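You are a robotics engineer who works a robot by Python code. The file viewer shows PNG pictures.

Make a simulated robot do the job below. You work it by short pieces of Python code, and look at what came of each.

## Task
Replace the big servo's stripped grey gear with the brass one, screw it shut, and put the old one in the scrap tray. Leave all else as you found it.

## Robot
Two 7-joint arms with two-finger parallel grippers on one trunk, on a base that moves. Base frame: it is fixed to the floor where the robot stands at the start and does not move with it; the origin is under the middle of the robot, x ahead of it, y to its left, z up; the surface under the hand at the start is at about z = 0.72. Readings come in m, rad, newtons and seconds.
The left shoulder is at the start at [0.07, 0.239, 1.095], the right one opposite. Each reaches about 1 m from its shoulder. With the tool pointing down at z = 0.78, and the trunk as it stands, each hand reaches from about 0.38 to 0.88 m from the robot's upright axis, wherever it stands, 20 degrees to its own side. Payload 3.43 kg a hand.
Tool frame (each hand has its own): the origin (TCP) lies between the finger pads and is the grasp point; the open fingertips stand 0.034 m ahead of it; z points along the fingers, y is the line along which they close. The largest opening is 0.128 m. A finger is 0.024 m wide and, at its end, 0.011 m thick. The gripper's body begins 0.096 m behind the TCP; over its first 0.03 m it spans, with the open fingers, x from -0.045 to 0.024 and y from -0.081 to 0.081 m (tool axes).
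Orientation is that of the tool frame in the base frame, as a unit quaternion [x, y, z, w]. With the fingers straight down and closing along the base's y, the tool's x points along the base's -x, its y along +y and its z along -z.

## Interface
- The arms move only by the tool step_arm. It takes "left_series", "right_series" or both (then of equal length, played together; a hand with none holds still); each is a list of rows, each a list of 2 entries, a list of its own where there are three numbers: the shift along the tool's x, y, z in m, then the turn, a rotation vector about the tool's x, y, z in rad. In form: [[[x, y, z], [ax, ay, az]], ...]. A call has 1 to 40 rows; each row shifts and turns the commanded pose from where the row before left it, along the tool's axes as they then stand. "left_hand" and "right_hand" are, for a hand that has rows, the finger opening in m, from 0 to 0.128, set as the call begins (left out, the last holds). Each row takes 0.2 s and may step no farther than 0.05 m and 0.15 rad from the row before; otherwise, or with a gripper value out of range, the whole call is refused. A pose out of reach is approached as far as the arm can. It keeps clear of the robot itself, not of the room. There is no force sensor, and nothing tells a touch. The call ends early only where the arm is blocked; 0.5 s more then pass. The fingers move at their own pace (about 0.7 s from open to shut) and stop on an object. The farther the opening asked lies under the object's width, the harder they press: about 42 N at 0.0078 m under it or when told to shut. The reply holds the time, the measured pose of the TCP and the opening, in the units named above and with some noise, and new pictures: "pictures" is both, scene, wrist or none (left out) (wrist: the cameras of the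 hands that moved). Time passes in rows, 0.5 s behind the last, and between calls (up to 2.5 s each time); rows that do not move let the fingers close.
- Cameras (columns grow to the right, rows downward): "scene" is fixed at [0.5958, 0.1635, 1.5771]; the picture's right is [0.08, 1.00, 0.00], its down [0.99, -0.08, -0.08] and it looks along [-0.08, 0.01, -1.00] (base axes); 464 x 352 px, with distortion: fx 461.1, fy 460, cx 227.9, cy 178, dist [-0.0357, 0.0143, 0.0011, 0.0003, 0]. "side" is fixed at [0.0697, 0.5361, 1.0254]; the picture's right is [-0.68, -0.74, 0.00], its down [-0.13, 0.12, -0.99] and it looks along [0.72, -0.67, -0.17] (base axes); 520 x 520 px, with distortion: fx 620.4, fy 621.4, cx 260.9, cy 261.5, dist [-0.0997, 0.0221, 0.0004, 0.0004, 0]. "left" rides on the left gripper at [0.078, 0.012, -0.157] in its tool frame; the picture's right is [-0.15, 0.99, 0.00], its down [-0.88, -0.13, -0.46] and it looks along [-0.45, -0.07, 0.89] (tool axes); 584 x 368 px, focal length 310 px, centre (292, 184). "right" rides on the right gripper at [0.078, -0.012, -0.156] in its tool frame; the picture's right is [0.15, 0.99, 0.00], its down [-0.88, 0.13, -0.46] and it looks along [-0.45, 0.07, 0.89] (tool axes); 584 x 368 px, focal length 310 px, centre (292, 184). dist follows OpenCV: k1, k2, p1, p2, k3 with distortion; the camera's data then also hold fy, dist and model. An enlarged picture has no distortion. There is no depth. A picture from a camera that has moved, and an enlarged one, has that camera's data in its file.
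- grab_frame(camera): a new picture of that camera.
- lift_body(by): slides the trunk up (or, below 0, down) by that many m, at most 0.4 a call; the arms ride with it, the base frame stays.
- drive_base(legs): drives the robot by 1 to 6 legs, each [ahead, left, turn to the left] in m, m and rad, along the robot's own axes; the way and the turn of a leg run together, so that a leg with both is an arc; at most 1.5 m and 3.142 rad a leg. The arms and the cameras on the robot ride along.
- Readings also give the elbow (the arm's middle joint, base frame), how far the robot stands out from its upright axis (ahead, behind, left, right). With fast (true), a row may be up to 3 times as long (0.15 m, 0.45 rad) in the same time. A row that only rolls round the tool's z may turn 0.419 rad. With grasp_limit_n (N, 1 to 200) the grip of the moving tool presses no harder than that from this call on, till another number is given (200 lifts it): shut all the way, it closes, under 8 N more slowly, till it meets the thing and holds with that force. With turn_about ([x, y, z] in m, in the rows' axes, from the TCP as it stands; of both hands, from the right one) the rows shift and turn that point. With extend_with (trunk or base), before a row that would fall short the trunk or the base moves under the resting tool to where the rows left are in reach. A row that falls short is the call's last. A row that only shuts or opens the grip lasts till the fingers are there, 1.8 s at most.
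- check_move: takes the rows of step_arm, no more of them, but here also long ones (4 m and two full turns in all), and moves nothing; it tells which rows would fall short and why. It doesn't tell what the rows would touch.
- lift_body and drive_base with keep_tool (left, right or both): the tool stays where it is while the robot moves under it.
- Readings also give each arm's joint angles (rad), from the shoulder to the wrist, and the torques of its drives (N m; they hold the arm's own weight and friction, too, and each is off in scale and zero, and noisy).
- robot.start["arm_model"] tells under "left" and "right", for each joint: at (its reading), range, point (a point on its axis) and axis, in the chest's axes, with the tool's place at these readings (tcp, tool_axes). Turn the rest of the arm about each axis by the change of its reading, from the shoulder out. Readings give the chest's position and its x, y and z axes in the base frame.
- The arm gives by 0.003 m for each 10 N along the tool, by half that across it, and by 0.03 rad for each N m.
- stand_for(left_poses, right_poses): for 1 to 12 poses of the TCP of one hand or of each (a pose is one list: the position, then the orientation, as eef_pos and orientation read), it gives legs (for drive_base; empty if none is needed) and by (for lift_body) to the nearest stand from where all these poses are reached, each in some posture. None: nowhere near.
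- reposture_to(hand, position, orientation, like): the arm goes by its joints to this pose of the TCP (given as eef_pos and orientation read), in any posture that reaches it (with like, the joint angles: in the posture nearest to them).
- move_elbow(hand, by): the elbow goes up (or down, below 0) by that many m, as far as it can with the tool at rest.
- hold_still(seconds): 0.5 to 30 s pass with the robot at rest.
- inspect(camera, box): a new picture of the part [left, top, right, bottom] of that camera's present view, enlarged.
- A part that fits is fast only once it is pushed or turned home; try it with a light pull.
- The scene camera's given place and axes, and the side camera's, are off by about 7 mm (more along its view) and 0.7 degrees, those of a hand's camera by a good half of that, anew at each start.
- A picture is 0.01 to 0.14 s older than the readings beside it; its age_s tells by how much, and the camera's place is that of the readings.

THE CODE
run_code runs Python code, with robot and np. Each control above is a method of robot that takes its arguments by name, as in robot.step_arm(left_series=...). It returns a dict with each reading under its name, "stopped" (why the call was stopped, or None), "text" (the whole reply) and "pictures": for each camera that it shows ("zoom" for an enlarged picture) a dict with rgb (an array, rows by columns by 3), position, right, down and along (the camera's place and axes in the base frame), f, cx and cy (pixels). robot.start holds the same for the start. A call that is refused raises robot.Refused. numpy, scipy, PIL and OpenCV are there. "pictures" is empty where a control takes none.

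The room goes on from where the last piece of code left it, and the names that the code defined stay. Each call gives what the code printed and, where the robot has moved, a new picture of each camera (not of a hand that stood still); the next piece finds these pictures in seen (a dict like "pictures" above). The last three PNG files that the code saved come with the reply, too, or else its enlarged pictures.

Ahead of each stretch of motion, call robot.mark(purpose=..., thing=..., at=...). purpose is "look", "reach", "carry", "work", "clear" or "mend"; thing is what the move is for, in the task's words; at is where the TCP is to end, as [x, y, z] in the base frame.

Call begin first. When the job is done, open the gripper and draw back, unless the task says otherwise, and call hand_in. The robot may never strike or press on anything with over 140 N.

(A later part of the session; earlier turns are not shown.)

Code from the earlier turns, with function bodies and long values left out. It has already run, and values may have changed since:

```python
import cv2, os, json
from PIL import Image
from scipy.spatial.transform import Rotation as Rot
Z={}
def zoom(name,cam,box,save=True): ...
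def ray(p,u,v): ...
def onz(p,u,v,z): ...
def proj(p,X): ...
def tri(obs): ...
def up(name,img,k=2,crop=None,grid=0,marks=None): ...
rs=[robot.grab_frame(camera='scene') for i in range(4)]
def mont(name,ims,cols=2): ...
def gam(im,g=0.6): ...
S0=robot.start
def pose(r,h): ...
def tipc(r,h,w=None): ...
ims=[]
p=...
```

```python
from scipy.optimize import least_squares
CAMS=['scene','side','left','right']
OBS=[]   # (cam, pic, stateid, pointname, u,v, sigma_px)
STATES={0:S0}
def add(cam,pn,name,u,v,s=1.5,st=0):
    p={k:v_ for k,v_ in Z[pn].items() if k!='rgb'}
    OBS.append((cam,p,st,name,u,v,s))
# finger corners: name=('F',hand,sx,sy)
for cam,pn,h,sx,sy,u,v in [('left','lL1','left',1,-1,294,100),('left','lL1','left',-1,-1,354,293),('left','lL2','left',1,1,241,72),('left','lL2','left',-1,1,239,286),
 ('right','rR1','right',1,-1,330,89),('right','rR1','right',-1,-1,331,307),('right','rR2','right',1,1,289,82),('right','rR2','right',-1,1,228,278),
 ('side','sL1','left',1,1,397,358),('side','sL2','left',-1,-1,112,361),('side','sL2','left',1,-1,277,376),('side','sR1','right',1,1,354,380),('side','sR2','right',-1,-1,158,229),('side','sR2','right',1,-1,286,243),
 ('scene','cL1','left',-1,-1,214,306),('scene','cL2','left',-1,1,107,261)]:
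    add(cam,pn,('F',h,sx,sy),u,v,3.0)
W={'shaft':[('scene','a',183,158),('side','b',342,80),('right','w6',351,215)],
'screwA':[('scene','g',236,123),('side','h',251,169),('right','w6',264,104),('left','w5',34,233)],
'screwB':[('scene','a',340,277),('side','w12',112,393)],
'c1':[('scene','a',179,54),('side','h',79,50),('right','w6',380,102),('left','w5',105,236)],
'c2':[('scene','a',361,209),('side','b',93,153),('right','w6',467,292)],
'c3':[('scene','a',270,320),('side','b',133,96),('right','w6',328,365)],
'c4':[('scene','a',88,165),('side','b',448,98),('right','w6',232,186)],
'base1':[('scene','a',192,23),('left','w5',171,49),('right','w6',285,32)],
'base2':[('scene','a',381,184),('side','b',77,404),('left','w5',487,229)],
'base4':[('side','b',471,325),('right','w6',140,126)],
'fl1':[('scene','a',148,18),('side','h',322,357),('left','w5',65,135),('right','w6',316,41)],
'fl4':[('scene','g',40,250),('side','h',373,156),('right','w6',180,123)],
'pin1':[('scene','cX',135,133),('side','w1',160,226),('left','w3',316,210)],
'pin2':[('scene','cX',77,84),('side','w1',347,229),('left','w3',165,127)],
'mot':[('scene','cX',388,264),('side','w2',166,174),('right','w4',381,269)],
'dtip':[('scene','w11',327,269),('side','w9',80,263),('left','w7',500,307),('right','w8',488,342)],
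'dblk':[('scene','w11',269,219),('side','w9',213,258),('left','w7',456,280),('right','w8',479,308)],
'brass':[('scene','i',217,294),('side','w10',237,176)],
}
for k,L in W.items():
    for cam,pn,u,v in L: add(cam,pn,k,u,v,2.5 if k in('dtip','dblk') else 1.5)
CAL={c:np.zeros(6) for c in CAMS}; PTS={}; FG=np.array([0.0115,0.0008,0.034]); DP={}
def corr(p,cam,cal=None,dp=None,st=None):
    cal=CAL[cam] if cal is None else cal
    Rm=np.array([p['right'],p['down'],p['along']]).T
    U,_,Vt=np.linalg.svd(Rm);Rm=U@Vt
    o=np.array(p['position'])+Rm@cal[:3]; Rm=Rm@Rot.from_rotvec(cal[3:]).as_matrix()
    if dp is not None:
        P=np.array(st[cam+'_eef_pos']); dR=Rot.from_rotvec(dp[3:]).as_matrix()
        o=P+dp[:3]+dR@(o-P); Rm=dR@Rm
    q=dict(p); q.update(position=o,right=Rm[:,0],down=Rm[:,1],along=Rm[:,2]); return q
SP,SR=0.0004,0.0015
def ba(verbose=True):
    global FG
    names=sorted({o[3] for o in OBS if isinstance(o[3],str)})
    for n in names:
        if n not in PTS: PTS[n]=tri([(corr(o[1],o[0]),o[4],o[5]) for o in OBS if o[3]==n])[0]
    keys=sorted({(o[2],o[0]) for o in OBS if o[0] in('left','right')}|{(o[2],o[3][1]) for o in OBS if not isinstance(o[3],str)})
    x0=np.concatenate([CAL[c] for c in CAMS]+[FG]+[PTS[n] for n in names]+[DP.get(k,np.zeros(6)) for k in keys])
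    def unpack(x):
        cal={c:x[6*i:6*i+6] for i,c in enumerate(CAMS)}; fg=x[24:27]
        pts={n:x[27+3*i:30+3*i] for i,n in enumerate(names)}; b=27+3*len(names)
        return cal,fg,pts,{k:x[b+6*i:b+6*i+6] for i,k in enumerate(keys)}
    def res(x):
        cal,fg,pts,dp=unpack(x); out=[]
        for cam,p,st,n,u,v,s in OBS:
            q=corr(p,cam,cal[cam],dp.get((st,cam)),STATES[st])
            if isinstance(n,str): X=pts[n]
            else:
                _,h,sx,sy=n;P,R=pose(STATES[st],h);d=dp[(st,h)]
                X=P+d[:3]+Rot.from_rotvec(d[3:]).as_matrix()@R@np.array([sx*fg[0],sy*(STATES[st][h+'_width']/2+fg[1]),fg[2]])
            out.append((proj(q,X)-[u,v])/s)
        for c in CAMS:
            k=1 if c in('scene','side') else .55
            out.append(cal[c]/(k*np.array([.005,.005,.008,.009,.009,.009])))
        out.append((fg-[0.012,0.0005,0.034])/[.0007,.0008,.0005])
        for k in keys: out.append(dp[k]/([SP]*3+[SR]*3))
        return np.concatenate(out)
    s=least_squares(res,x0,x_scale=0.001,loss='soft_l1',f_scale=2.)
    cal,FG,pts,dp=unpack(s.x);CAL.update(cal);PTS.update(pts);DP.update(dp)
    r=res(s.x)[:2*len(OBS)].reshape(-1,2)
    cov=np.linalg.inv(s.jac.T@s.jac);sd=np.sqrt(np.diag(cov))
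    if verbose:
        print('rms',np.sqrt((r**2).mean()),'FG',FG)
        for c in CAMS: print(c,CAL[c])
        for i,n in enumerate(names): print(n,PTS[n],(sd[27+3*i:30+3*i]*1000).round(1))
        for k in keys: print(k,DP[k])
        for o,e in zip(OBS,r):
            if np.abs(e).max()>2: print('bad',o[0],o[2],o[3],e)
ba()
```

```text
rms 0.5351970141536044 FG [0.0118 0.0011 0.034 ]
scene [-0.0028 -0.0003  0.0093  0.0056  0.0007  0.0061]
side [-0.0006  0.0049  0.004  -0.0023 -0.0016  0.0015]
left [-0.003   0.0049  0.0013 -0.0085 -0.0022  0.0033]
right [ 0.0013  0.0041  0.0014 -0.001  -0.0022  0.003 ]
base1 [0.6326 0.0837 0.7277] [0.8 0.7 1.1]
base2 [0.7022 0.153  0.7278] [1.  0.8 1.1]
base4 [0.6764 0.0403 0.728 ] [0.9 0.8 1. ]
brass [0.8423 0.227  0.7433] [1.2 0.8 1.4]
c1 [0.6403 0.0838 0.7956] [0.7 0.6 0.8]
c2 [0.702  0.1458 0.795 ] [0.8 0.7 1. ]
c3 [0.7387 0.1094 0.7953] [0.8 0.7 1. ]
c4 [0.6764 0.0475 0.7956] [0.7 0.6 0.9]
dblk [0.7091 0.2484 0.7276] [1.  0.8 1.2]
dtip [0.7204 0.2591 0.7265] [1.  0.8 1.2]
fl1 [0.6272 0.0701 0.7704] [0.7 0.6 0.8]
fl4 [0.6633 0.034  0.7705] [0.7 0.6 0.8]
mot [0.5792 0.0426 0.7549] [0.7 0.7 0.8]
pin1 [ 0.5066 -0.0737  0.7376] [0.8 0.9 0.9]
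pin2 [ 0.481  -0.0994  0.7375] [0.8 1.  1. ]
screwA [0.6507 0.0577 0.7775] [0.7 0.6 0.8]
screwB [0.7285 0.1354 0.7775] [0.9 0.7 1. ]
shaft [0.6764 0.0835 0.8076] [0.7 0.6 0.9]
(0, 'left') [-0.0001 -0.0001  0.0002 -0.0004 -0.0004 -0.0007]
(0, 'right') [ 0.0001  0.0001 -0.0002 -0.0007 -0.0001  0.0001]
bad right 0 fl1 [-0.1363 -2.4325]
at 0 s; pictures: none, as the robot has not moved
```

```python
def C_(pn,cam): return corr(Z[pn],cam)
sc=corr(S0['pictures']['scene'],'scene'); sd=corr(S0['pictures']['side'],'side')
# table height from board bottom corner
print('board bottom corner',tri([(C_('w1','side'),70,358),(C_('w3','left'),472,157)]))
print('board top corner',tri([(C_('w1','side'),72,321),(C_('w3','left'),456,164),(C_('cX','scene'),209,124)]))
print('plate corner',tri([(C_('b','side'),50,433),(C_('w5','left'),516,211)]))
ZT=0.7235
O=(PTS['screwA']+PTS['screwB'])/2; U=PTS['screwB']-PTS['screwA']; U[2]=0; U/=np.linalg.norm(U); V=np.array([U[1],-U[0],0]) # V: into the table
def uv(X): X=np.array(X)-O; return np.array([X@U,X@V,X[2]+O[2]]).round(4)
def W_(u,v,z): X=O+u*U+v*V; X[2]=z; return X
print('O',O,'U',U,np.degrees(np.arctan2(U[1],U[0])))
for n,(p,u,v,z) in {'table corner near-left':(sc,356,313,ZT),'edge pt':(sc,0,17,ZT),'table far-left':(sd,60,321,ZT),
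 'tray bottom FL':(C_('w12','side'),55,355,ZT),'wheel front':(sd,81,349,ZT),'poster bottom L':(sd,236,368,ZT),'poster bottom L sc':(sc,148,284,ZT+.008),
 'wall/floor':(sc,307,265,0),'wall/floor2':(sc,463,75,0),
 'base front L':(sc,205,118,0.25),'base front R':(sc,128,122,0.25),'base corner':(sc,253,55,0.25),
 'butt':(C_('d','scene'),70,42,ZT+0.017),'handle end':(C_('d','scene'),234,181,ZT+0.011)}.items():
    X=onz(p,u,v,z);print(n,X,uv(X))
for n in PTS: print(n,uv(PTS[n]))
ims=[]
for nm,cam,box in [('x1','side',[135,380,240,440]),('x2','scene',[195,198,255,252]),('x3','left',[198,168,275,225]),('x4','right',[490,40,575,135])]:
    p=zoom(nm,cam,box,False); ims.append(up(None,gam(p['rgb'],.7),1,grid=50))
mont('m1',ims)
up('m2',gam(S0['pictures']['side']['rgb'],.7),2,grid=50)
up('m3',gam(S0['pictures']['scene']['rgb'],.7),2,grid=50)
```

```text
board bottom corner (array([ 0.5042, -0.0425,  0.7199]), [0.000321138426534927, 0.0003211384265350926])
board top corner (array([ 0.5036, -0.0414,  0.7277]), [0.0006702887167621552, 0.0002550802758421309, 0.000840568098226314])
plate corner (array([0.7017, 0.1612, 0.7221]), [0.0005114380826835383, 0.0005114380826835986])
O [0.6896 0.0965 0.7775] U [0.7072 0.707  0.    ] 44.99101737863775
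table corner near-left [0.7898 0.3754 0.7235] [ 0.268  -0.1264  0.7235]
edge pt [ 0.1778 -0.2405  0.7235] [-0.6003 -0.1235  0.7235]
table far-left [1.1052 0.078  0.7235] [0.2808 0.3069 0.7235]
tray bottom FL [0.9129 0.0401 0.7235] [0.118  0.1977 0.7235]
wheel front [0.9298 0.1244 0.7235] [0.1895 0.1501 0.7235]
poster bottom L [0.7046 0.0018 0.7235] [-0.0564  0.0775  0.7235]
poster bottom L sc [0.7038 0.0076 0.7315] [-0.0528  0.0729  0.7315]
wall/floor [0.7836 0.4115 0.    ] [ 0.2892 -0.1563  0.    ]
wall/floor2 [0.1769 1.0268 0.    ] [ 0.2951 -1.0204  0.    ]
base front L [0.3069 0.1198 0.25  ] [-0.2542 -0.287   0.25  ]
base front R [ 0.2986 -0.104   0.25  ] [-0.4183 -0.1347  0.25  ]
base corner [0.1312 0.2762 0.25  ] [-0.2679 -0.5219  0.25  ]
butt [0.5738 0.1152 0.7405] [-0.0687 -0.0951  0.7405]
handle end [0.6474 0.1881 0.7345] [ 0.0349 -0.0946  0.7345]
base1 [-0.0494 -0.0312  0.7277]
base2 [ 0.0488 -0.0311  0.7278]
base4 [-0.0491  0.0305  0.728 ]
brass [0.2002 0.0157 0.7433]
c1 [-0.0439 -0.0259  0.7956]
c2 [ 0.0435 -0.0261  0.795 ]
c3 [0.0438 0.0256 0.7953]
c4 [-0.0441  0.0253  0.7956]
dblk [ 0.1212 -0.0936  0.7276]
dtip [ 0.1367 -0.0932  0.7265]
fl1 [-0.0628 -0.0255  0.7704]
fl4 [-0.0629  0.0256  0.7705]
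mot [-0.1162 -0.0399  0.7549]
pin1 [-0.2498 -0.009   0.7376]
pin2 [-0.2861 -0.0089  0.7375]
screwA [-0.055  -0.      0.7775]
screwB [ 0.055  -0.      0.7775]
shaft [-0.0186 -0.0001  0.8076]
at 0 s; pictures: m1.png, m2.png, m3.png
```

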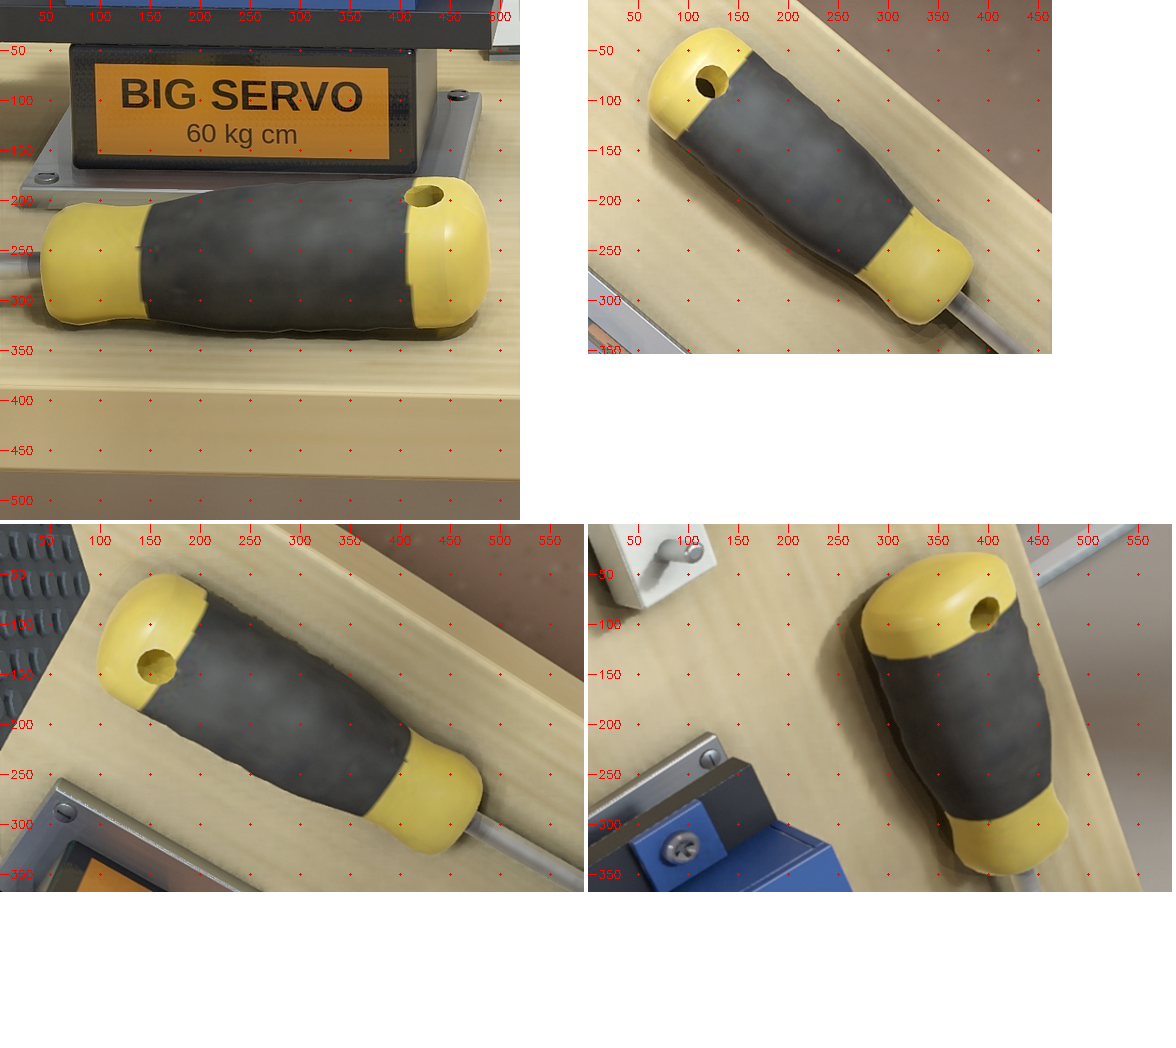

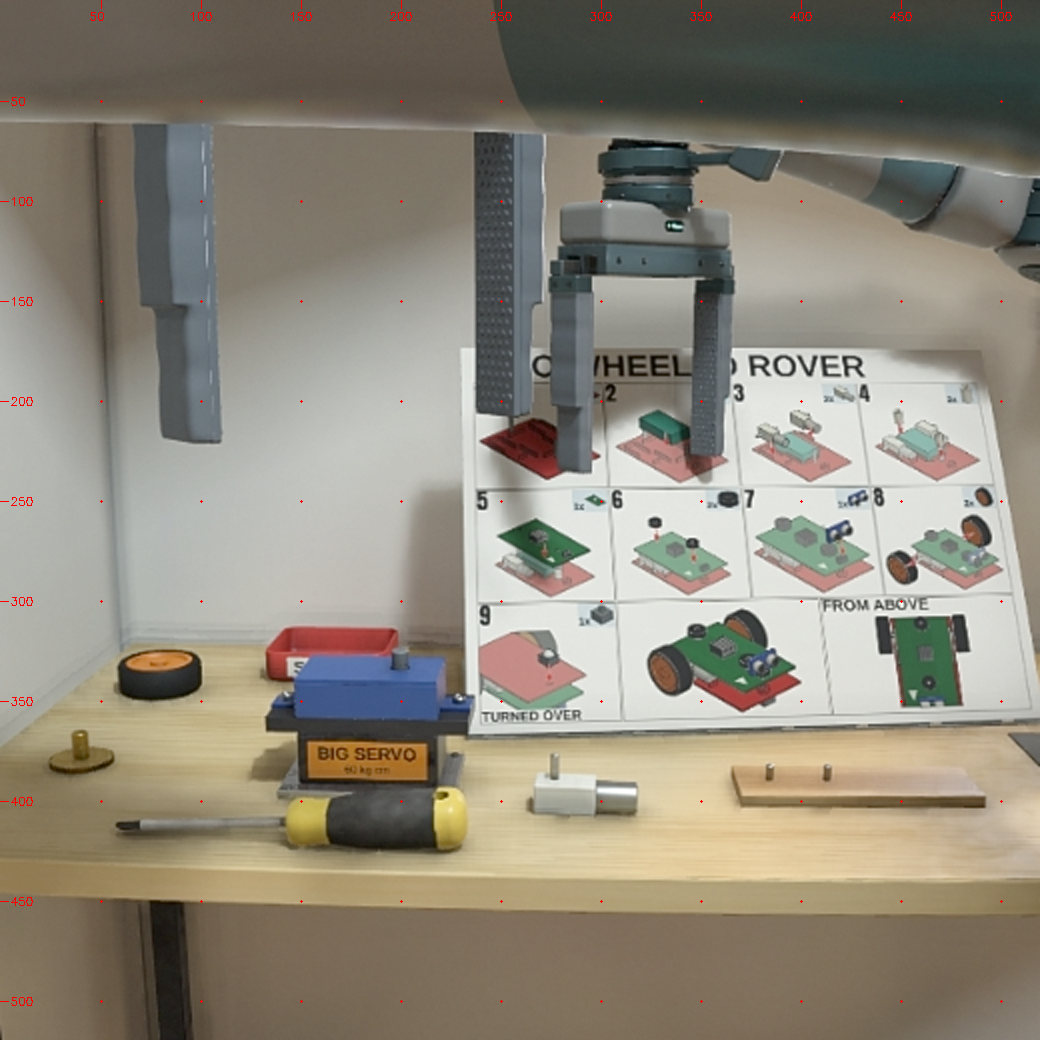

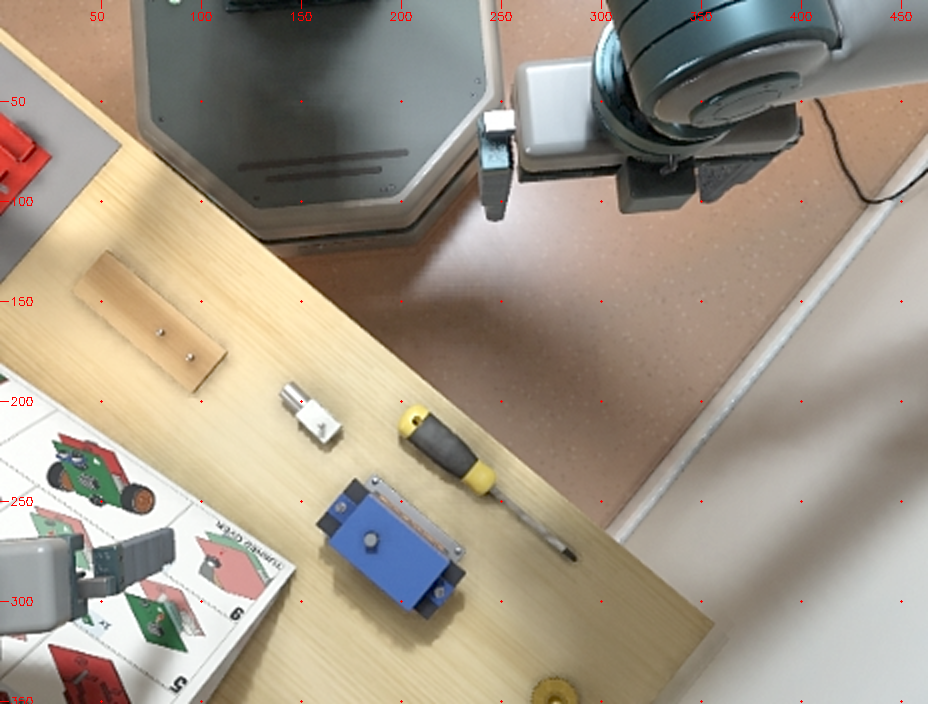

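```python
ZT=0.722
def onplane(p,u,v,P0,n):
    o,d=ray(p,u,v); return o+d*((P0-o)@n)/(d@n)
print('poster top-left',uv(onplane(sd,230,174,W_(-0.053,0,0),U)))
w=C_('w12','side')
for nm,(a,b) in {'FL':(48,266),'FR':(425,272),'BL':(108,192),'BR':(455,195)}.items():
    print('tray rim',nm,uv(onz(w,a,b,ZT+0.025)),uv(onz(w,a,b,ZT+0.028)))
print('tray bottom',uv(onz(w,75,357,ZT)), 'rim over it',uv(onplane(w,75,266,onz(w,75,357,ZT),V)))
Zv=np.array([0,0,1.])
def Rxz(x,z):
    z=np.array(z,float);z/=np.linalg.norm(z);x=np.array(x,float);x=x-z*(x@z);x/=np.linalg.norm(x)
    return np.array([x,np.cross(z,x),z]).T
def q(R): return Rot.from_matrix(R).as_quat().tolist()
def pq(P,R): return list(map(float,P))+q(R)
Rd=Rxz([-1,0,0],-Zv)
L=[pq(W_(0.012,-0.0945,0.758),Rxz(-U,-Zv)),pq(W_(0.2,0.016,0.762),Rd),pq(W_(0,0,0.81),Rxz(-V,-Zv)),pq(W_(0.066,0.24,0.78),Rxz(-Zv,-Zv*np.cos(.4)+np.sin(.4)*np.array([.93,-.36,0])))]
R_=[pq(W_(0.055,0,0.955),Rd),pq(W_(-0.055,0,0.955),Rd),pq(W_(0.055,0,1.0),Rd),pq(W_(-0.1,-0.1,1.03),Rd)]
print(robot.stand_for(left_poses=L,right_poses=R_))
r=robot.check_move(right_series=[[[-0.0725,0.254,-0.012],[0,0,0]]]);print(r)
import inspect as _i
print([m for m in dir(robot) if not m.startswith('_')])
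```

```text
poster top-left [-0.053   0.0537  0.9925]
tray rim FL [0.1196 0.2004 0.747 ] [0.1169 0.19   0.75  ]
tray rim FR [0.0195 0.1984 0.747 ] [0.0179 0.188  0.75  ]
tray rim BL [0.1214 0.2763 0.747 ] [0.1187 0.265  0.75  ]
tray rim BR [0.0226 0.2765 0.747 ] [0.021  0.2653 0.75  ]
tray bottom [0.1135 0.201  0.722 ] rim over it [0.1126 0.201  0.7469]
{'stopped': None, 'text': 'legs: [[0.225, 0.0, 0.0]]\nby: 0.0', 'legs': [[0.225, 0.0, 0.0]], 'by': 0.0, 'pictures': {}}
{'stopped': None, 'text': 'every row is in reach', 'every row is in reach': '', 'pictures': {}}
['Refused', 'start']
at 0 s; pictures: scene, side
```

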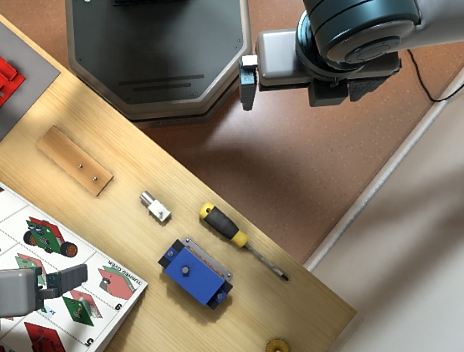

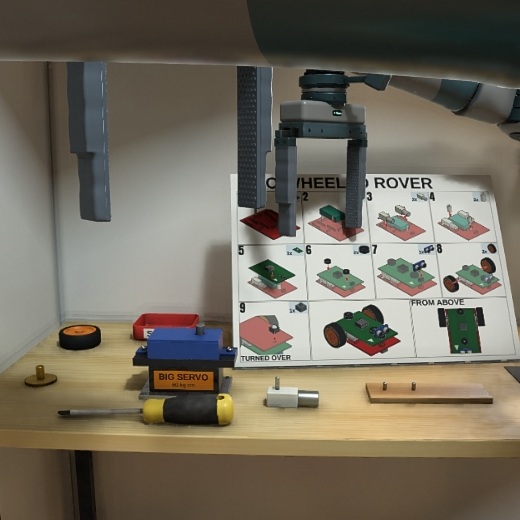

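```python
def line2(p1,a1,b1,p2,a2,b2):
    o1,d1=ray(p1,*a1);_,e1=ray(p1,*b1);n1=np.cross(d1,e1)
    o2,d2=ray(p2,*a2);_,e2=ray(p2,*b2);n2=np.cross(d2,e2)
    f=lambda d:o2+d*((o1-o2)@n1)/(d@n1)
    return f(d2),f(e2)
a,b=line2(sc,(148,284),(104,351),sd,(235.5,362),(230.5,174));print('poster left edge',uv(a),uv(b))
AM=S0['arm_model']
def fk(h,qv,chest=None,frames=False):
    m=AM[h];T=np.eye(4);pts=[];ax=[]
    for i in range(7):
        a=np.array(m['axis'][i]);a/=np.linalg.norm(a);p=np.array(m['point'][i])
        pts.append(T[:3,:3]@p+T[:3,3]);ax.append(T[:3,:3]@a)
        R=Rot.from_rotvec(a*(qv[i]-m['at'][i])).as_matrix();M=np.eye(4);M[:3,:3]=R;M[:3,3]=p-R@p;T=T@M
    P=T[:3,:3]@np.array(m['tcp'])+T[:3,3];R=T[:3,:3]@np.array(m['tool_axes']).T
    if chest is not None:
        c,Rc=chest;P=c+Rc@P;R=Rc@R;pts=[c+Rc@p for p in pts];ax=[Rc@a for a in ax]
    return (P,R,np.array(pts),np.array(ax)) if frames else (P,R)
def chest_of(r): return np.array(r['chest position']),np.array(r['chest axes']).T
print(fk('left',S0['left_joint angles'],chest_of(S0)))
def ikpath(h,q0,chest,poses):
    qv=np.array(q0,float);rg=np.array(AM[h]['range']);out=[]
    for P,R in poses:
        for it in range(30):
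            p,r,pts,ax=fk(h,qv,chest,True)
            e=np.r_[P-p,0.3*Rot.from_matrix(R@r.T).as_rotvec()]
            if np.linalg.norm(e)<1e-4:break
            J=np.vstack([np.cross(ax,p-pts).T,0.3*ax.T]);w=np.ones(7)
            for k in range(3):
                dq=w*((J*w).T@np.linalg.solve((J*w)@(J*w).T+1e-4*np.eye(6),e))
                bad=((qv+dq>rg[:,1]-.02)&(dq>0))|((qv+dq<rg[:,0]+.02)&(dq<0))
                if not bad.any():break
                w[bad]=0
            qv=np.clip(qv+dq*min(1,.2/max(1e-9,np.abs(dq).max())),rg[:,0],rg[:,1])
        out.append((qv.copy(),np.linalg.norm(e),pts[3].copy()))
    return out
for i,l in enumerate(L): print('L',i,robot.stand_for(left_poses=[l])['text'].replace('\n',' '))
for i,l in enumerate(R_): print('R',i,robot.stand_for(right_poses=[l])['text'].replace('\n',' '))
for t in (.5,.6,.7,.8):
    print(t,robot.stand_for(left_poses=[pq(W_(0.07,0.235,0.775),Rxz(-Zv,-Zv*np.cos(t)+np.sin(t)*np.array([.93,-.36,0])))])['text'].replace('\n',' '))
for h in('left','right'):
    pts=np.array(AM[h]['point']);print(np.linalg.norm(np.diff(pts,axis=0),axis=1))
    rng=np.random.default_rng(0);best=0
    for j4 in np.linspace(0.035,1,8):
        qv=np.array(AM[h]['at']);qv[3]=j4;P,R,pt,ax=fk(h,qv,None,True);print(round(j4,2),np.linalg.norm(pt[5]-pt[1]).round(3),end='; ')
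```

```text
poster left edge [-0.0841 -0.25    0.8466] [-0.1077 -0.5363  1.0127]
(array([0.4439, 0.2677, 1.0129]), array([[-1.    , -0.0005,  0.0026],
       [-0.0005,  1.    ,  0.0007],
       [-0.0026,  0.0007, -1.    ]]))
L 0 legs: [] by: 0.0
L 1 legs: [[0.225, 0.0, 0.0]] by: 0.0
L 2 legs: [[0.075, 0.0, 0.0]] by: 0.0
L 3 legs: [[0.15, -0.15, 0.0]] by: 0.0
R 0 legs: [[0.15, 0.075, 0.0]] by: 0.0
R 1 legs: [[0.075, 0.0, 0.0]] by: 0.0
R 2 legs: [[0.15, 0.075, 0.0]] by: 0.0
R 3 legs: [] by: 0.0
0.5 legs: [[0.15, -0.075, 0.0]] by: 0.0
0.6 legs: [[0.15, 0.0, 0.0]] by: 0.0
0.7 legs: [[0.15, 0.0, 0.0]] by: 0.0
0.8 legs: [[0.15, 0.0, 0.0]] by: 0.0
[0.0761 0.1285 0.3017 0.1126 0.2289 0.055 ]
0.04 0.766; 0.17 0.768; 0.31 0.766; 0.45 0.761; 0.59 0.752; 0.72 0.739; 0.86 0.723; 1.0 0.704; [0.0761 0.1285 0.3016 0.1125 0.2288 0.055 ]
0.04 0.766; 0.17 0.768; 0.31 0.766; 0.45 0.761; 0.59 0.752; 0.72 0.739; 0.86 0.723; 1.0 0.704;
at 0 s; pictures: scene, side
```

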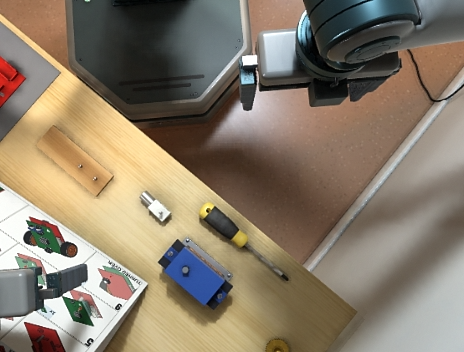

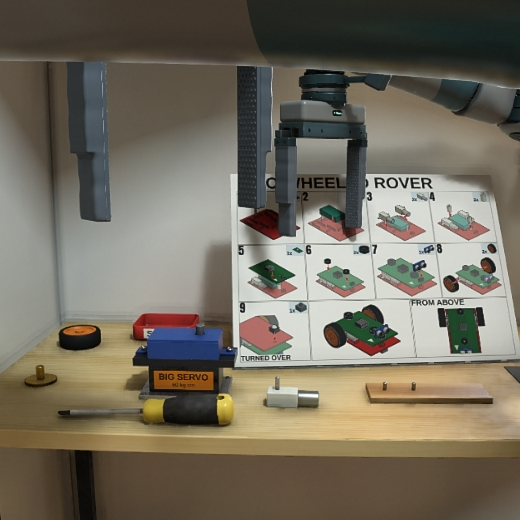

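```python
p=zoom('y1','scene',[60,0,260,130],False);a=up(None,gam(p['rgb'],.6),1,grid=50)
p=zoom('y2','left',[100,0,280,60],False);b=up(None,gam(p['rgb'],.6),1,grid=50)
p=zoom('y3','right',[0,0,400,260],False);c=up(None,p['rgb'],1,grid=50)
p=zoom('y4','side',[225,165,520,375],False);d=up(None,p['rgb'],1,grid=50)
mont('m1',[a,b,c,d])
```

```text
at 0 s; pictures: m1.png
```

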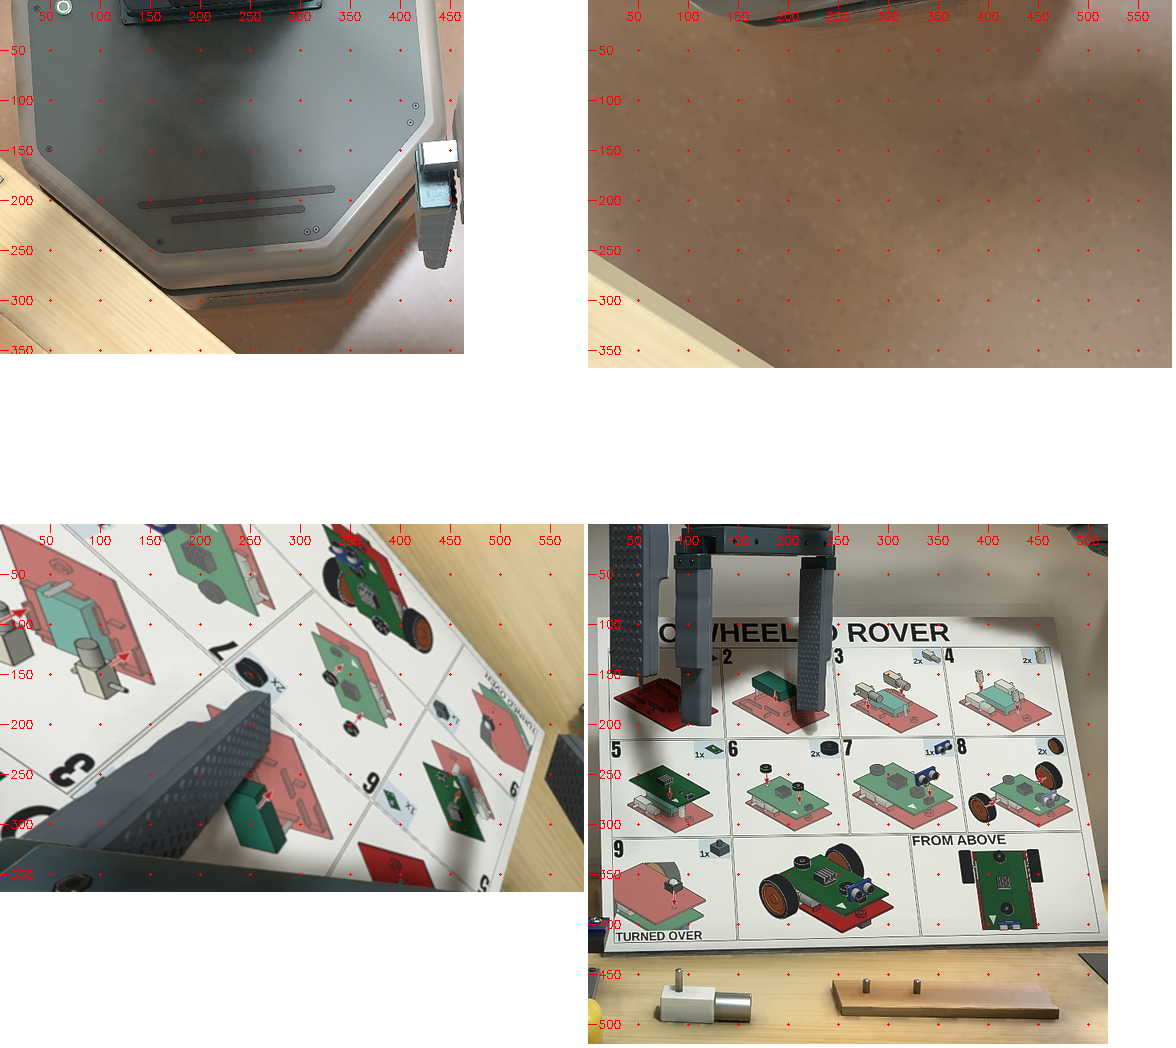

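```python
y3=C_('y3','right');y4=C_('y4','side')
pp=[]
for a,b in [((182,181),(250,215)),((348,310),(136,215)),((416,168),(143,313)),((543,213),(16,420))]:
    X,e=tri([(y3,*a),(y4,*b)]);print(uv(X),e);pp.append(X)
pp=np.array(pp);n=np.linalg.svd(pp-pp.mean(0))[2][2];print('n',n@U,n@V,n[2])
for nm,a in {'TL':(10,93),'TR':(468,93),'BL':(16,420),'BR':(518,418)}.items(): print(nm,uv(onplane(y4,*a,pp.mean(0),n)))
y1=C_('y1','scene')
for z in (0.25,0.3): print('column',onz(y1,123,27,z),onz(y1,294,13,z))
from scipy.spatial.transform import Slerp
def seg(A,B,n=12):
    s=Slerp([0,1],Rot.from_matrix([A[1],B[1]]))
    return [(A[0]+(B[0]-A[0])*t,s(t).as_matrix()) for t in np.linspace(0,1,n+1)[1:]]
def Rz(a): return Rot.from_rotvec([0,0,a]).as_matrix()
def tiltR(az,t):
    d=np.array([np.cos(az),np.sin(az),0]); return Rxz(-d*np.cos(t)-Zv*np.sin(t),-Zv*np.cos(t)+d*np.sin(t))
def sim(h,q0,chest,ways):
    cur=fk(h,q0,chest);qv=q0
    for nm,P,R in ways:
        o=ikpath(h,qv,chest,seg(cur,(P,R)));qv=o[-1][0];cur=(P,R)
        print(f'{nm:10s}',qv.round(2),'err',round(max(x[1] for x in o),4),'elbow',uv(o[-1][2]).round(2),'maxu',round(max(uv(x[2])[0] for x in o),2))
    return qv
for dx,dy,dz in [(0.11,0,0.05)]:
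    ch=(np.array([dx,dy,1.095+dz]),np.eye(3))
    sim('left',S0['left_joint angles'],ch,[('pick',W_(0.012,-0.0945,0.758),Rxz(-U,-Zv)),('lift',W_(0.012,-0.0945,0.82),Rxz(-U,-Zv)),('hand',W_(-0.0,-0.1,0.92),Rxz(Zv,V)),
      ('cover',W_(0,0,0.81),Rxz(-V,-Zv)),('gear',W_(-0.0186,0,0.83),Rd),('tray',W_(0.07,0.235,0.78),tiltR(-.4,.45)),('brass',W_(0.2,0.016,0.762),Rd)])
    sim('right',S0['right_joint angles'],ch,[('hand',W_(0,-0.1,1.0),Rz(-2.356)@Rd),('A',W_(-0.055,0,0.955),Rz(-2.356)@Rd),('B',W_(0.055,0,0.955),Rz(-2.356)@Rd)])
```

```text
[-0.2541  0.2212  0.8778] [0.0011457625236771629, 0.0011457625236771475]
[-0.1478  0.2005  0.8823] [0.004511777925330156, 0.0045117779253300815]
[-0.1632  0.1324  0.8057] [0.006651591198232954, 0.00665159119823295]
[-0.0538  0.0768  0.7319] [0.0003291209140919118, 0.0003291209140917773]
n 0.10959512726977705 0.7794284643477817 -0.6168307523487948
TL [-0.0344  0.2683  0.9855]
TR [-0.4777  0.3289  0.9833]
BL [-0.0545  0.0717  0.7335]
BR [-0.4677  0.1217  0.7232]
column [-0.0544 -0.1262  0.25  ] [-0.0536  0.0946  0.25  ]
column [-0.0298 -0.1153  0.3   ] [-0.029   0.0971  0.3   ]
pick       [ 1.06  0.67 -1.33  1.96 -1.96  1.64 -1.12] err 0.0 elbow [ 0.13 -0.41  0.98] maxu 0.17
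lift       [ 1.15  0.67 -1.27  2.02 -1.85  1.73 -1.08] err 0.0 elbow [ 0.14 -0.4   1.01] maxu 0.14
hand       [-0.03  0.83 -0.33  2.34 -2.29  0.28 -0.05] err 0.0 elbow [-0.03 -0.67  0.85] maxu 0.14
cover      [ 0.29 -0.17  0.29  1.92 -2.78  1.87  1.81] err 0.2617 elbow [-0.2  -0.31  0.75] maxu -0.13
gear       [ 0.25 -0.2   0.36  2.   -2.78  1.87  2.41] err 0.3008 elbow [-0.22 -0.32  0.75] maxu -0.17
tray       [ 1.14 -0.17  0.06  0.34 -2.78  1.12  2.41] err 0.2893 elbow [-0.03 -0.13  1.  ] maxu -0.03
brass      [ 1.03  0.13  0.13  0.34 -2.78  1.12  2.41] err 0.2515 elbow [ 0.05 -0.24  0.96] maxu 0.05
hand       [ 1.55 -0.12 -1.3   1.49 -1.61  1.84  0.82] err 0.0 elbow [-0.25  0.12  1.15] maxu -0.25
A          [ 1.47  0.14 -1.32  1.68 -1.64  1.81  0.74] err 0.0 elbow [-0.32  0.2   1.11] maxu -0.25
B          [ 1.52 -0.09 -1.35  1.2  -1.7   1.76  0.48] err 0.0 elbow [-0.25  0.13  1.13] maxu -0.25
at 0 s; pictures: none, as the robot has not moved
```

```python
print('wall corner',uv(onplane(sd,55,190,W_(0.295,0,0),U)),uv(onplane(sd,55,190,W_(0.31,0,0),U)))
X,e=tri([(C_('x1','side'),42,268),(C_('x2','scene'),362,298),(C_('x3','left'),470,296)]);print('shaft root',uv(X),e)
X,e=tri([(C_('x1','side'),423,196),(C_('x2','scene'),123,81),(C_('x3','left'),157,143),(C_('x4','right'),397,91)]);print('hole',uv(X),e)
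from scipy.interpolate import PchipInterpolator, CubicSpline
CMD={h:pose(S0,h) for h in('left','right')}
LAST=S0; LOG=[]
def rv(R): return Rot.from_matrix(R).as_rotvec()
def ex(v): return Rot.from_rotvec(v).as_matrix()
def dense(start,ways,blend=0.0):
    pts=[start]
    for w in ways: pts+=seg(pts[-1],w,60)
    P=np.array([p for p,_ in pts]);Q=Rot.from_matrix([r for _,r in pts]).as_quat()
    for i in range(1,len(Q)):
        if Q[i]@Q[i-1]<0:Q[i]*=-1
    return P,Q
def path(start,ways,vmax=0.035,wmax=0.13,n=None,smooth=1.0,ease=2):
    P,Q=dense(start,ways)
    d=np.maximum(np.linalg.norm(np.diff(P,axis=0),axis=1)/vmax,2*np.linalg.norm(np.diff(Q,axis=0),axis=1)/wmax)+1e-9
    s=np.r_[0,np.cumsum(d)]
    t=np.linspace(0,s[-1],max(8,int(s[-1]*20)));Y=np.array([np.interp(t,s,c) for c in np.c_[P,Q].T]).T
    if len(ways)>1 and smooth>0:
        k=min(len(t)-1,int(smooth*len(t)/s[-1]))
        if k>1:
            Yp=np.r_[2*Y[0]-Y[k:0:-1],Y,2*Y[-1]-Y[-2:-k-2:-1]];ker=np.hanning(2*k+1);ker/=ker.sum()
            Y=np.array([np.convolve(c,ker,'valid') for c in Yp.T]).T
    N=max(int(np.ceil(s[-1]+ease)),1) if n is None else n
    e=min(ease,N/2) if n is None else min(N/2,max(ease,N-s[-1]))
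    tt=(np.arange(N*20)+.5)/20; v=np.minimum(1,np.minimum(tt,N-tt)/max(e,1e-6)); c=np.cumsum(v)/v.sum()
    out=[]
    for f in c[19::20]:
        y=np.array([np.interp(f*s[-1],t,cc) for cc in Y.T]);out.append((y[:3],Rot.from_quat(y[3:]).as_matrix()))
    out[-1]=(np.array(ways[-1][0],float),ways[-1][1])
    return out
def rows(start,poses):
    P,R=start;o=[]
    for p,r in poses:
        o.append([(R.T@(p-P)).tolist(),rv(R.T@r).tolist()]);P,R=p,r
    return o
def report(r,hs=('left','right')):
    print('t',r['time'],'stopped',r['stopped'],'chest z',r['chest position'][2])
    for h in hs:
        P,R=pose(r,h);e=P-CMD[h][0]
        print(h,'uvz',uv(P),'err mm',(np.array([e@U,e@V,e[2]])*1000).round(1),'rot mrad',(rv(R@CMD[h][1].T)*1000).round(1),'w',r[h+'_width'],'elbow',uv(r[h+'_elbow']).round(2))
        print('   q',r[h+'_joint angles'],'tau',r[h+'_joint torques'])
def play(left=None,right=None,lw=None,rw=None,quiet=False,**kw):
    global LAST
    ps={'left':left,'right':right};N=max(len(p) for p in ps.values() if p)
    a={}
    for h,p in ps.items():
        if p: ps[h]=p=list(p)+[p[-1]]*(N-len(p));a[h+'_series']=rows(CMD[h],p)
    if lw is not None:a['left_hand']=lw
    if rw is not None:a['right_hand']=rw
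    r=robot.step_arm(**a,**kw);LAST=r;LOG.append(r)
    for h,p in ps.items():
        if p: CMD[h]=p[-1]
    if r['stopped']: print('STOPPED',r['text'])
    if not quiet: report(r,[h for h in ps if ps[h]])
    return r
def check(left=None,right=None):
    a={h+'_series':rows(CMD[h],p) for h,p in(('left',left),('right',right)) if p}
    print(robot.check_move(**a)['text'])
Rpick=Rxz(-U,-Zv)
Lpre=(W_(0.012,-0.0945,0.83),Rpick)
lp=path(CMD['left'],[Lpre]);print(len(lp))
ax45=(U-Zv)/np.sqrt(2)
Rho=Rxz(V,ax45)
Rwait=(W_(-0.13,-0.10,0.965),Rho)
P0,R0=CMD['right']
def rightway(f):
    yaw=np.radians(-225)*f
    return (P0+(Rwait[0]-P0)*min(1,f*2.2), ex(V*np.radians(45)*f*np.sign(np.cross(V,-Zv)@U))@Rz(yaw)@Rd)
print(np.abs(rightway(1)[1]-Rho).max())
rp=path(CMD['right'],[rightway(f) for f in np.linspace(0,1,9)[1:]],wmax=0.14);print(len(rp))
check(left=lp+seg(Lpre,(W_(0.012,-0.0945,0.759),Rpick),2));check(right=rp)
o=ikpath('right',S0['right_joint angles'],chest_of(S0),rp)
for x in o[::5]+[o[-1]]: print(x[0].round(2),round(x[1],4),uv(x[2]))
```

```text
wall corner [0.295  0.3563 0.9552] [0.31   0.3955 0.9529]
shaft root [ 0.0351 -0.0943  0.7315] [0.0002882925614958297, 0.001250227660766599, 0.001042458722928298]
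hole [-0.0537 -0.0979  0.7519] [0.00022865654160891238, 0.0004384038108388437, 0.00020817719132329554, 0.00013842012417907023]
10
0.00011086883203997866
31
every row is in reach
every row is in reach
[ 1.54  0.43 -1.28  1.52 -1.61  1.83 -2.02] 0.0 [-0.4969  0.1896  1.0912]
[ 1.51  0.39 -1.24  1.73 -1.64  1.77 -1.15] 0.0 [-0.4812  0.1818  1.0817]
[ 1.48  0.29 -1.21  1.89 -1.73  1.72 -0.25] 0.0 [-0.4468  0.1617  1.0712]
[ 1.43  0.21 -1.16  2.01 -1.87  1.73  0.57] 0.0 [-0.4208  0.1418  1.05  ]
[ 1.33  0.23 -1.08  2.11 -2.03  1.74  1.23] 0.0 [-0.4301  0.1402  1.0073]
[ 1.18  0.21 -0.97  2.2  -2.21  1.79  1.85] 0.0 [-0.436   0.1252  0.9517]
[ 1.04  0.16 -0.87  2.26 -2.37  1.83  2.28] 0.0 [-0.4397  0.0994  0.899 ]
[ 1.04  0.16 -0.87  2.26 -2.37  1.83  2.28] 0.0 [-0.4397  0.0994  0.899 ]
at 0 s; pictures: scene, side
```

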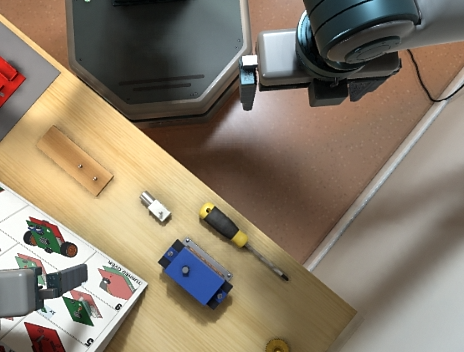

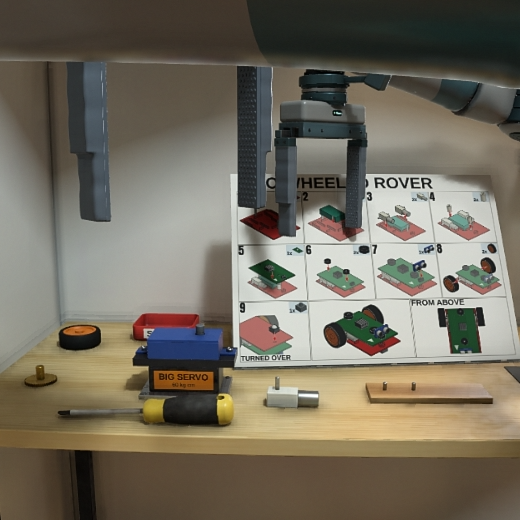

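```python
ZT=0.720
Lpre=(W_(0.012,-0.0945,0.815),Rpick)
Rmid=(W_(-0.19,-0.06,0.97),Rz(np.radians(-100))@Rd)
robot.mark(purpose='reach',thing='screwdriver',at=W_(0.012,-0.0945,0.757).tolist())
rp=path(CMD['right'],[Rmid],wmax=0.14);lp=path(CMD['left'],[(W_(0.0,-0.12,0.87),ex([0,0,-0.15])@Rpick),Lpre],n=len(rp),smooth=2)
r=play(lp,rp,lw=0.06,rw=0.062)
```

```text
t 4.2 stopped None chest z 1.0974
left uvz [ 0.0115 -0.095   0.8186] err mm [-0.5 -0.5  3.6] rot mrad [ 0.8 -1.8 -5.7] w 0.0598 elbow [ 0.08 -0.43  1.06]
   q [1.463, 0.597, -1.52, 1.689, -1.667, 1.569, -1.272] tau [25.64, 1.22, 10.5, 3.23, 0.14, 0.31, -0.33]
right uvz [-0.1919 -0.0586  0.9679] err mm [-1.9  1.4 -2.1] rot mrad [-5.9 -2.3  0.4] w 0.0616 elbow [-0.45  0.16  1.16]
   q [1.7, 0.288, -1.428, 1.876, -1.405, 1.709, 0.209] tau [16.44, -0.79, 15.99, -0.44, -0.11, 0.26, -0.47]
at 4 s; pictures: scene, right, left, side
```

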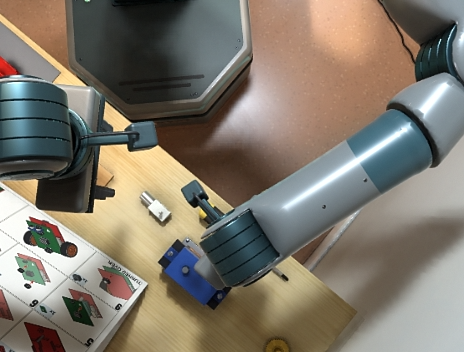

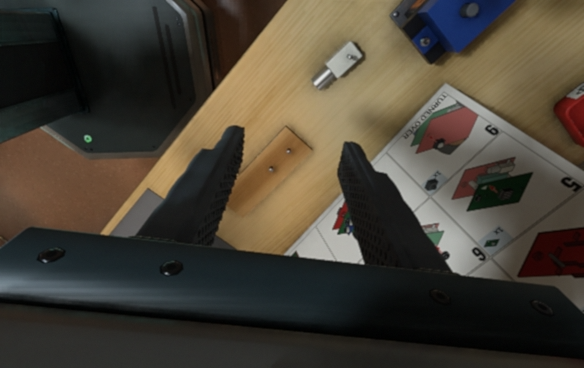

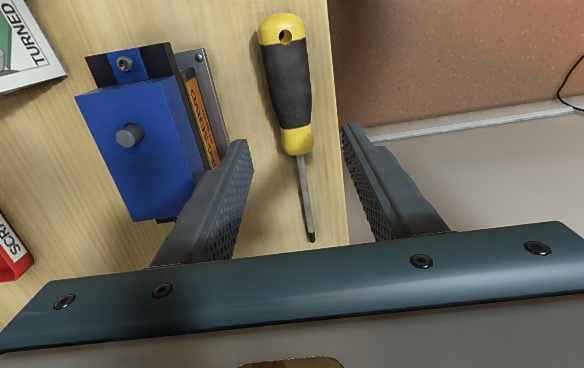

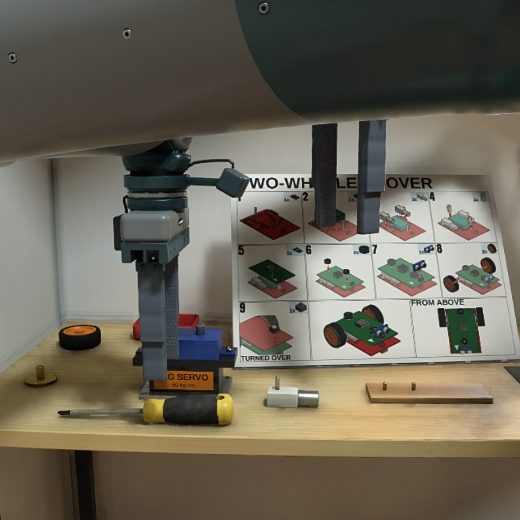

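```python
SIZE={'scene':(464,352),'side':(520,520),'left':(584,368),'right':(584,368)}
def newstate():
    k=max(STATES)+1;STATES[k]=LAST;return k
def curcam(cam):
    return robot.grab_frame(camera=cam)['pictures'][cam]
def fpt(n,st):
    _,h,sx,sy=n;P,R=pose(st,h);return P+R@np.array([sx*FG[0],sy*(st[h+'_width']/2+FG[1]),FG[2]])
def zoomat(name,cam,X,half=12,base=None):
    b=corr(base if base is not None else curcam(cam),cam);u,v=proj(b,X);w,h=SIZE[cam]
    u=min(max(u,half),w-half);v=min(max(v,half),h-half)
    return zoom(name,cam,[int(round(u-half)),int(round(v-half)),int(round(u+half)),int(round(v+half))],False)
TILES=[]
def tiles(name,items,half_mm=8,cols=5,T=200,g=.7):
    # items: (cam, pointname or (label,X)); every tile is resampled so that the prediction is at (100,100)
    global TILES;TILES=[];ims=[];bases={}
    for cam,n in items:
        if cam not in bases:bases[cam]=curcam(cam)
        if isinstance(n,str):X=PTS[n];lab=n
        elif n[0]=='F':X=fpt(n,LAST);lab='F%s%+d%+d'%(n[1][0],n[2],n[3])
        else: lab,X=n;n=lab
        b=corr(bases[cam],cam);dist=(X-b['position'])@b['along'];half=max(6,half_mm/1000/dist*b['f']*1.3)
        pn='t%d'%len(Z);p=zoomat(pn,cam,X,half,bases[cam]);c=proj(corr(p,cam),X);s=half_mm/1000/dist*p['f']/(T/2)
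        M=np.array([[s,0,c[0]-s*T/2],[0,s,c[1]-s*T/2]])
        im=cv2.warpAffine(gam(p['rgb'],g),M,(T,T),flags=cv2.INTER_CUBIC|cv2.WARP_INVERSE_MAP)
        for a in range(20,T,20):
            for bb in range(20,T,20): im[a,bb]=(255,0,0)
        cv2.line(im,(T//2-9,T//2),(T//2-3,T//2),(0,255,0));cv2.line(im,(T//2+3,T//2),(T//2+9,T//2),(0,255,0));cv2.line(im,(T//2,T//2-9),(T//2,T//2-3),(0,255,0));cv2.line(im,(T//2,T//2+3),(T//2,T//2+9),(0,255,0))
        cv2.putText(im,'%d %s %s'%(len(TILES),cam,lab),(2,12),0,0.42,(255,0,255),1)
        Z[pn]={k:v for k,v in p.items() if k!='rgb'}
        TILES.append((cam,pn,n,c,s));ims.append(im)
    mont(name,ims,cols)
def tpix(i,dx,dy):
    cam,pn,n,c,s=TILES[i];return cam,pn,n,c[0]+s*dx,c[1]+s*dy,s
def tadd(st,offs,sig=2.5):
    for i,(dx,dy) in offs.items():
        cam,pn,n,u,v,s=tpix(i,dx,dy);add(cam,pn,n,u,v,sig*s,st)
def tobs(i,dx,dy):
    cam,pn,n,u,v,s=tpix(i,dx,dy);return (corr(Z[pn],cam),u,v)
st1=newstate()
tiles('m1',[('left',n) for n in ['screwA','shaft','c2','c3','c4','base1','dblk',('F','left',1,1),('F','left',1,-1)]]+[('right',n) for n in ['screwA','mot','pin1','pin2',('F','right',1,1),('F','right',1,-1)]]+[('side',('F','left',1,1)),('side',('F','left',1,-1)),('side',('F','right',1,1)),('side',('F','right',-1,1)),('side',('F','right',1,-1))])
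```

```text
at 4 s; pictures: m1.png
```

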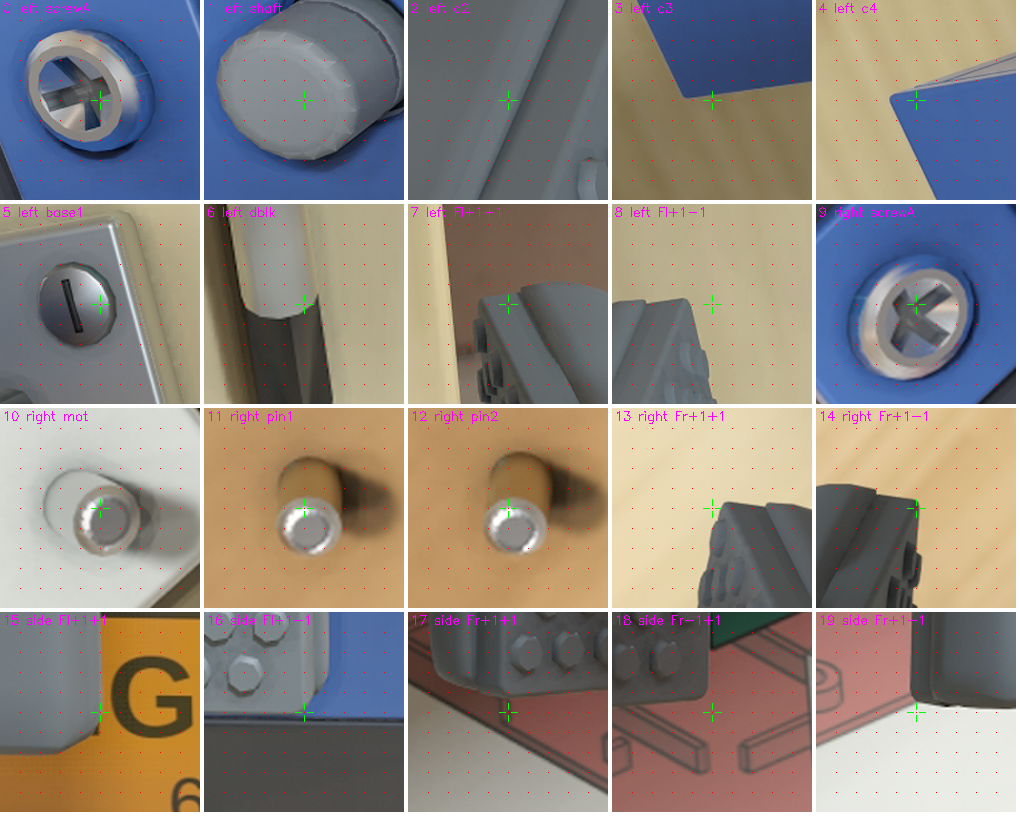

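```python
def camrel(p,st,h):
    P,R=pose(st,h);Rm=np.array([p['right'],p['down'],p['along']]).T
    return R.T@(p['position']-P),(R.T@Rm).T.round(4).tolist()
for h in('left','right'):
    print(h,camrel(S0['pictures'][h],S0,h))
    print(h,camrel(seen[h],LAST,h))
    print(h,camrel(curcam(h),LAST,h))
print(camrel(Z[TILES[0][1]],LAST,'left'))
print(camrel(Z['lL1'],S0,'left'))
print(LAST['text'])
for h in('left','right'):
    for st in (S0,LAST):
        P,R=fk(h,st[h+'_joint angles'],chest_of(st));p,r_=pose(st,h);print(h,(P-p)*1000,rv(R@r_.T)*1000)
```

```text
left (array([ 0.0784,  0.0122, -0.1565]), [[-0.1475, 0.9891, -0.0005], [-0.8799, -0.1314, -0.4566], [-0.4516, -0.0669, 0.8897]])
left (array([ 0.079 ,  0.0103, -0.156 ]), [[-0.1468, 0.9892, 0.001], [-0.88, -0.1302, -0.4569], [-0.4518, -0.0679, 0.8895]])
left (array([ 0.079 ,  0.0103, -0.156 ]), [[-0.1468, 0.9892, 0.001], [-0.88, -0.1302, -0.4569], [-0.4518, -0.0679, 0.8895]])
right (array([ 0.0769, -0.0124, -0.1547]), [[0.1476, 0.989, 0.0016], [-0.8799, 0.132, -0.4566], [-0.4518, 0.066, 0.8896]])
right (array([ 0.0777, -0.0123, -0.1568]), [[0.1479, 0.989, -0.0], [-0.8808, 0.1317, -0.4548], [-0.4498, 0.0672, 0.8906]])
right (array([ 0.0777, -0.0123, -0.1568]), [[0.1479, 0.989, -0.0], [-0.8808, 0.1317, -0.4548], [-0.4498, 0.0672, 0.8906]])
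(array([ 0.079 ,  0.0103, -0.156 ]), [[-0.1468, 0.9892, 0.001], [-0.88, -0.1302, -0.4569], [-0.4518, -0.0679, 0.8895]])
(array([ 0.0784,  0.0122, -0.1565]), [[-0.1475, 0.9891, -0.0005], [-0.8799, -0.1314, -0.4566], [-0.4516, -0.0669, 0.8897]])
time: 4.2
left_eef_pos: [0.6306, 0.1719, 0.8186]
left_orientation: [-0.38, 0.925, 0.0, 0.001]
left_width: 0.0598
left_joint angles: [1.463, 0.597, -1.52, 1.689, -1.667, 1.569, -1.272]
left_joint torques: [25.64, 1.22, 10.5, 3.23, 0.14, 0.31, -0.33]
left_elbow: [0.4442, 0.4524, 1.0604]
right_eef_pos: [0.5125, 0.0023, 0.9679]
right_orientation: [0.766, 0.643, -0.001, 0.003]
right_width: 0.0616
right_joint angles: [1.7, 0.288, -1.428, 1.876, -1.405, 1.709, 0.209]
right_joint torques: [16.44, -0.79, 15.99, -0.44, -0.11, 0.26, -0.47]
right_elbow: [0.4848, -0.33, 1.157]
left joints allow a turn about the tool's z of: [1.571, -4.189]
right joints allow a turn about the tool's z of: [3.491, -3.142]
trunk travel left (down, up): [-0.575, 0.365]
robot x, y, heading: [-0.0013, -0.0001, 0.002]
stands out: [0.693, 0.299, 0.526, 0.393]
chest position: [0.0052, -0.0002, 1.0974]
chest axes: [[1.0, 0.0, -0.0046], [0.0, 1.0, -0.0006], [0.0046, 0.0006, 1.0]]
left [-5.1274 -1.1864  3.3716] [ 0.677  -4.6366 -1.5148]
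left [-3.2936 -2.6077  1.8614] [ 0.2489 -4.7082  0.323 ]
right [-4.1036 -0.2676  2.2858] [-1.8641 -5.5883  0.2256]
right [-4.6893 -0.7012  2.5063] [ 0.6472 -5.1788  1.6635]
at 4 s; pictures: none, as the robot has not moved
```

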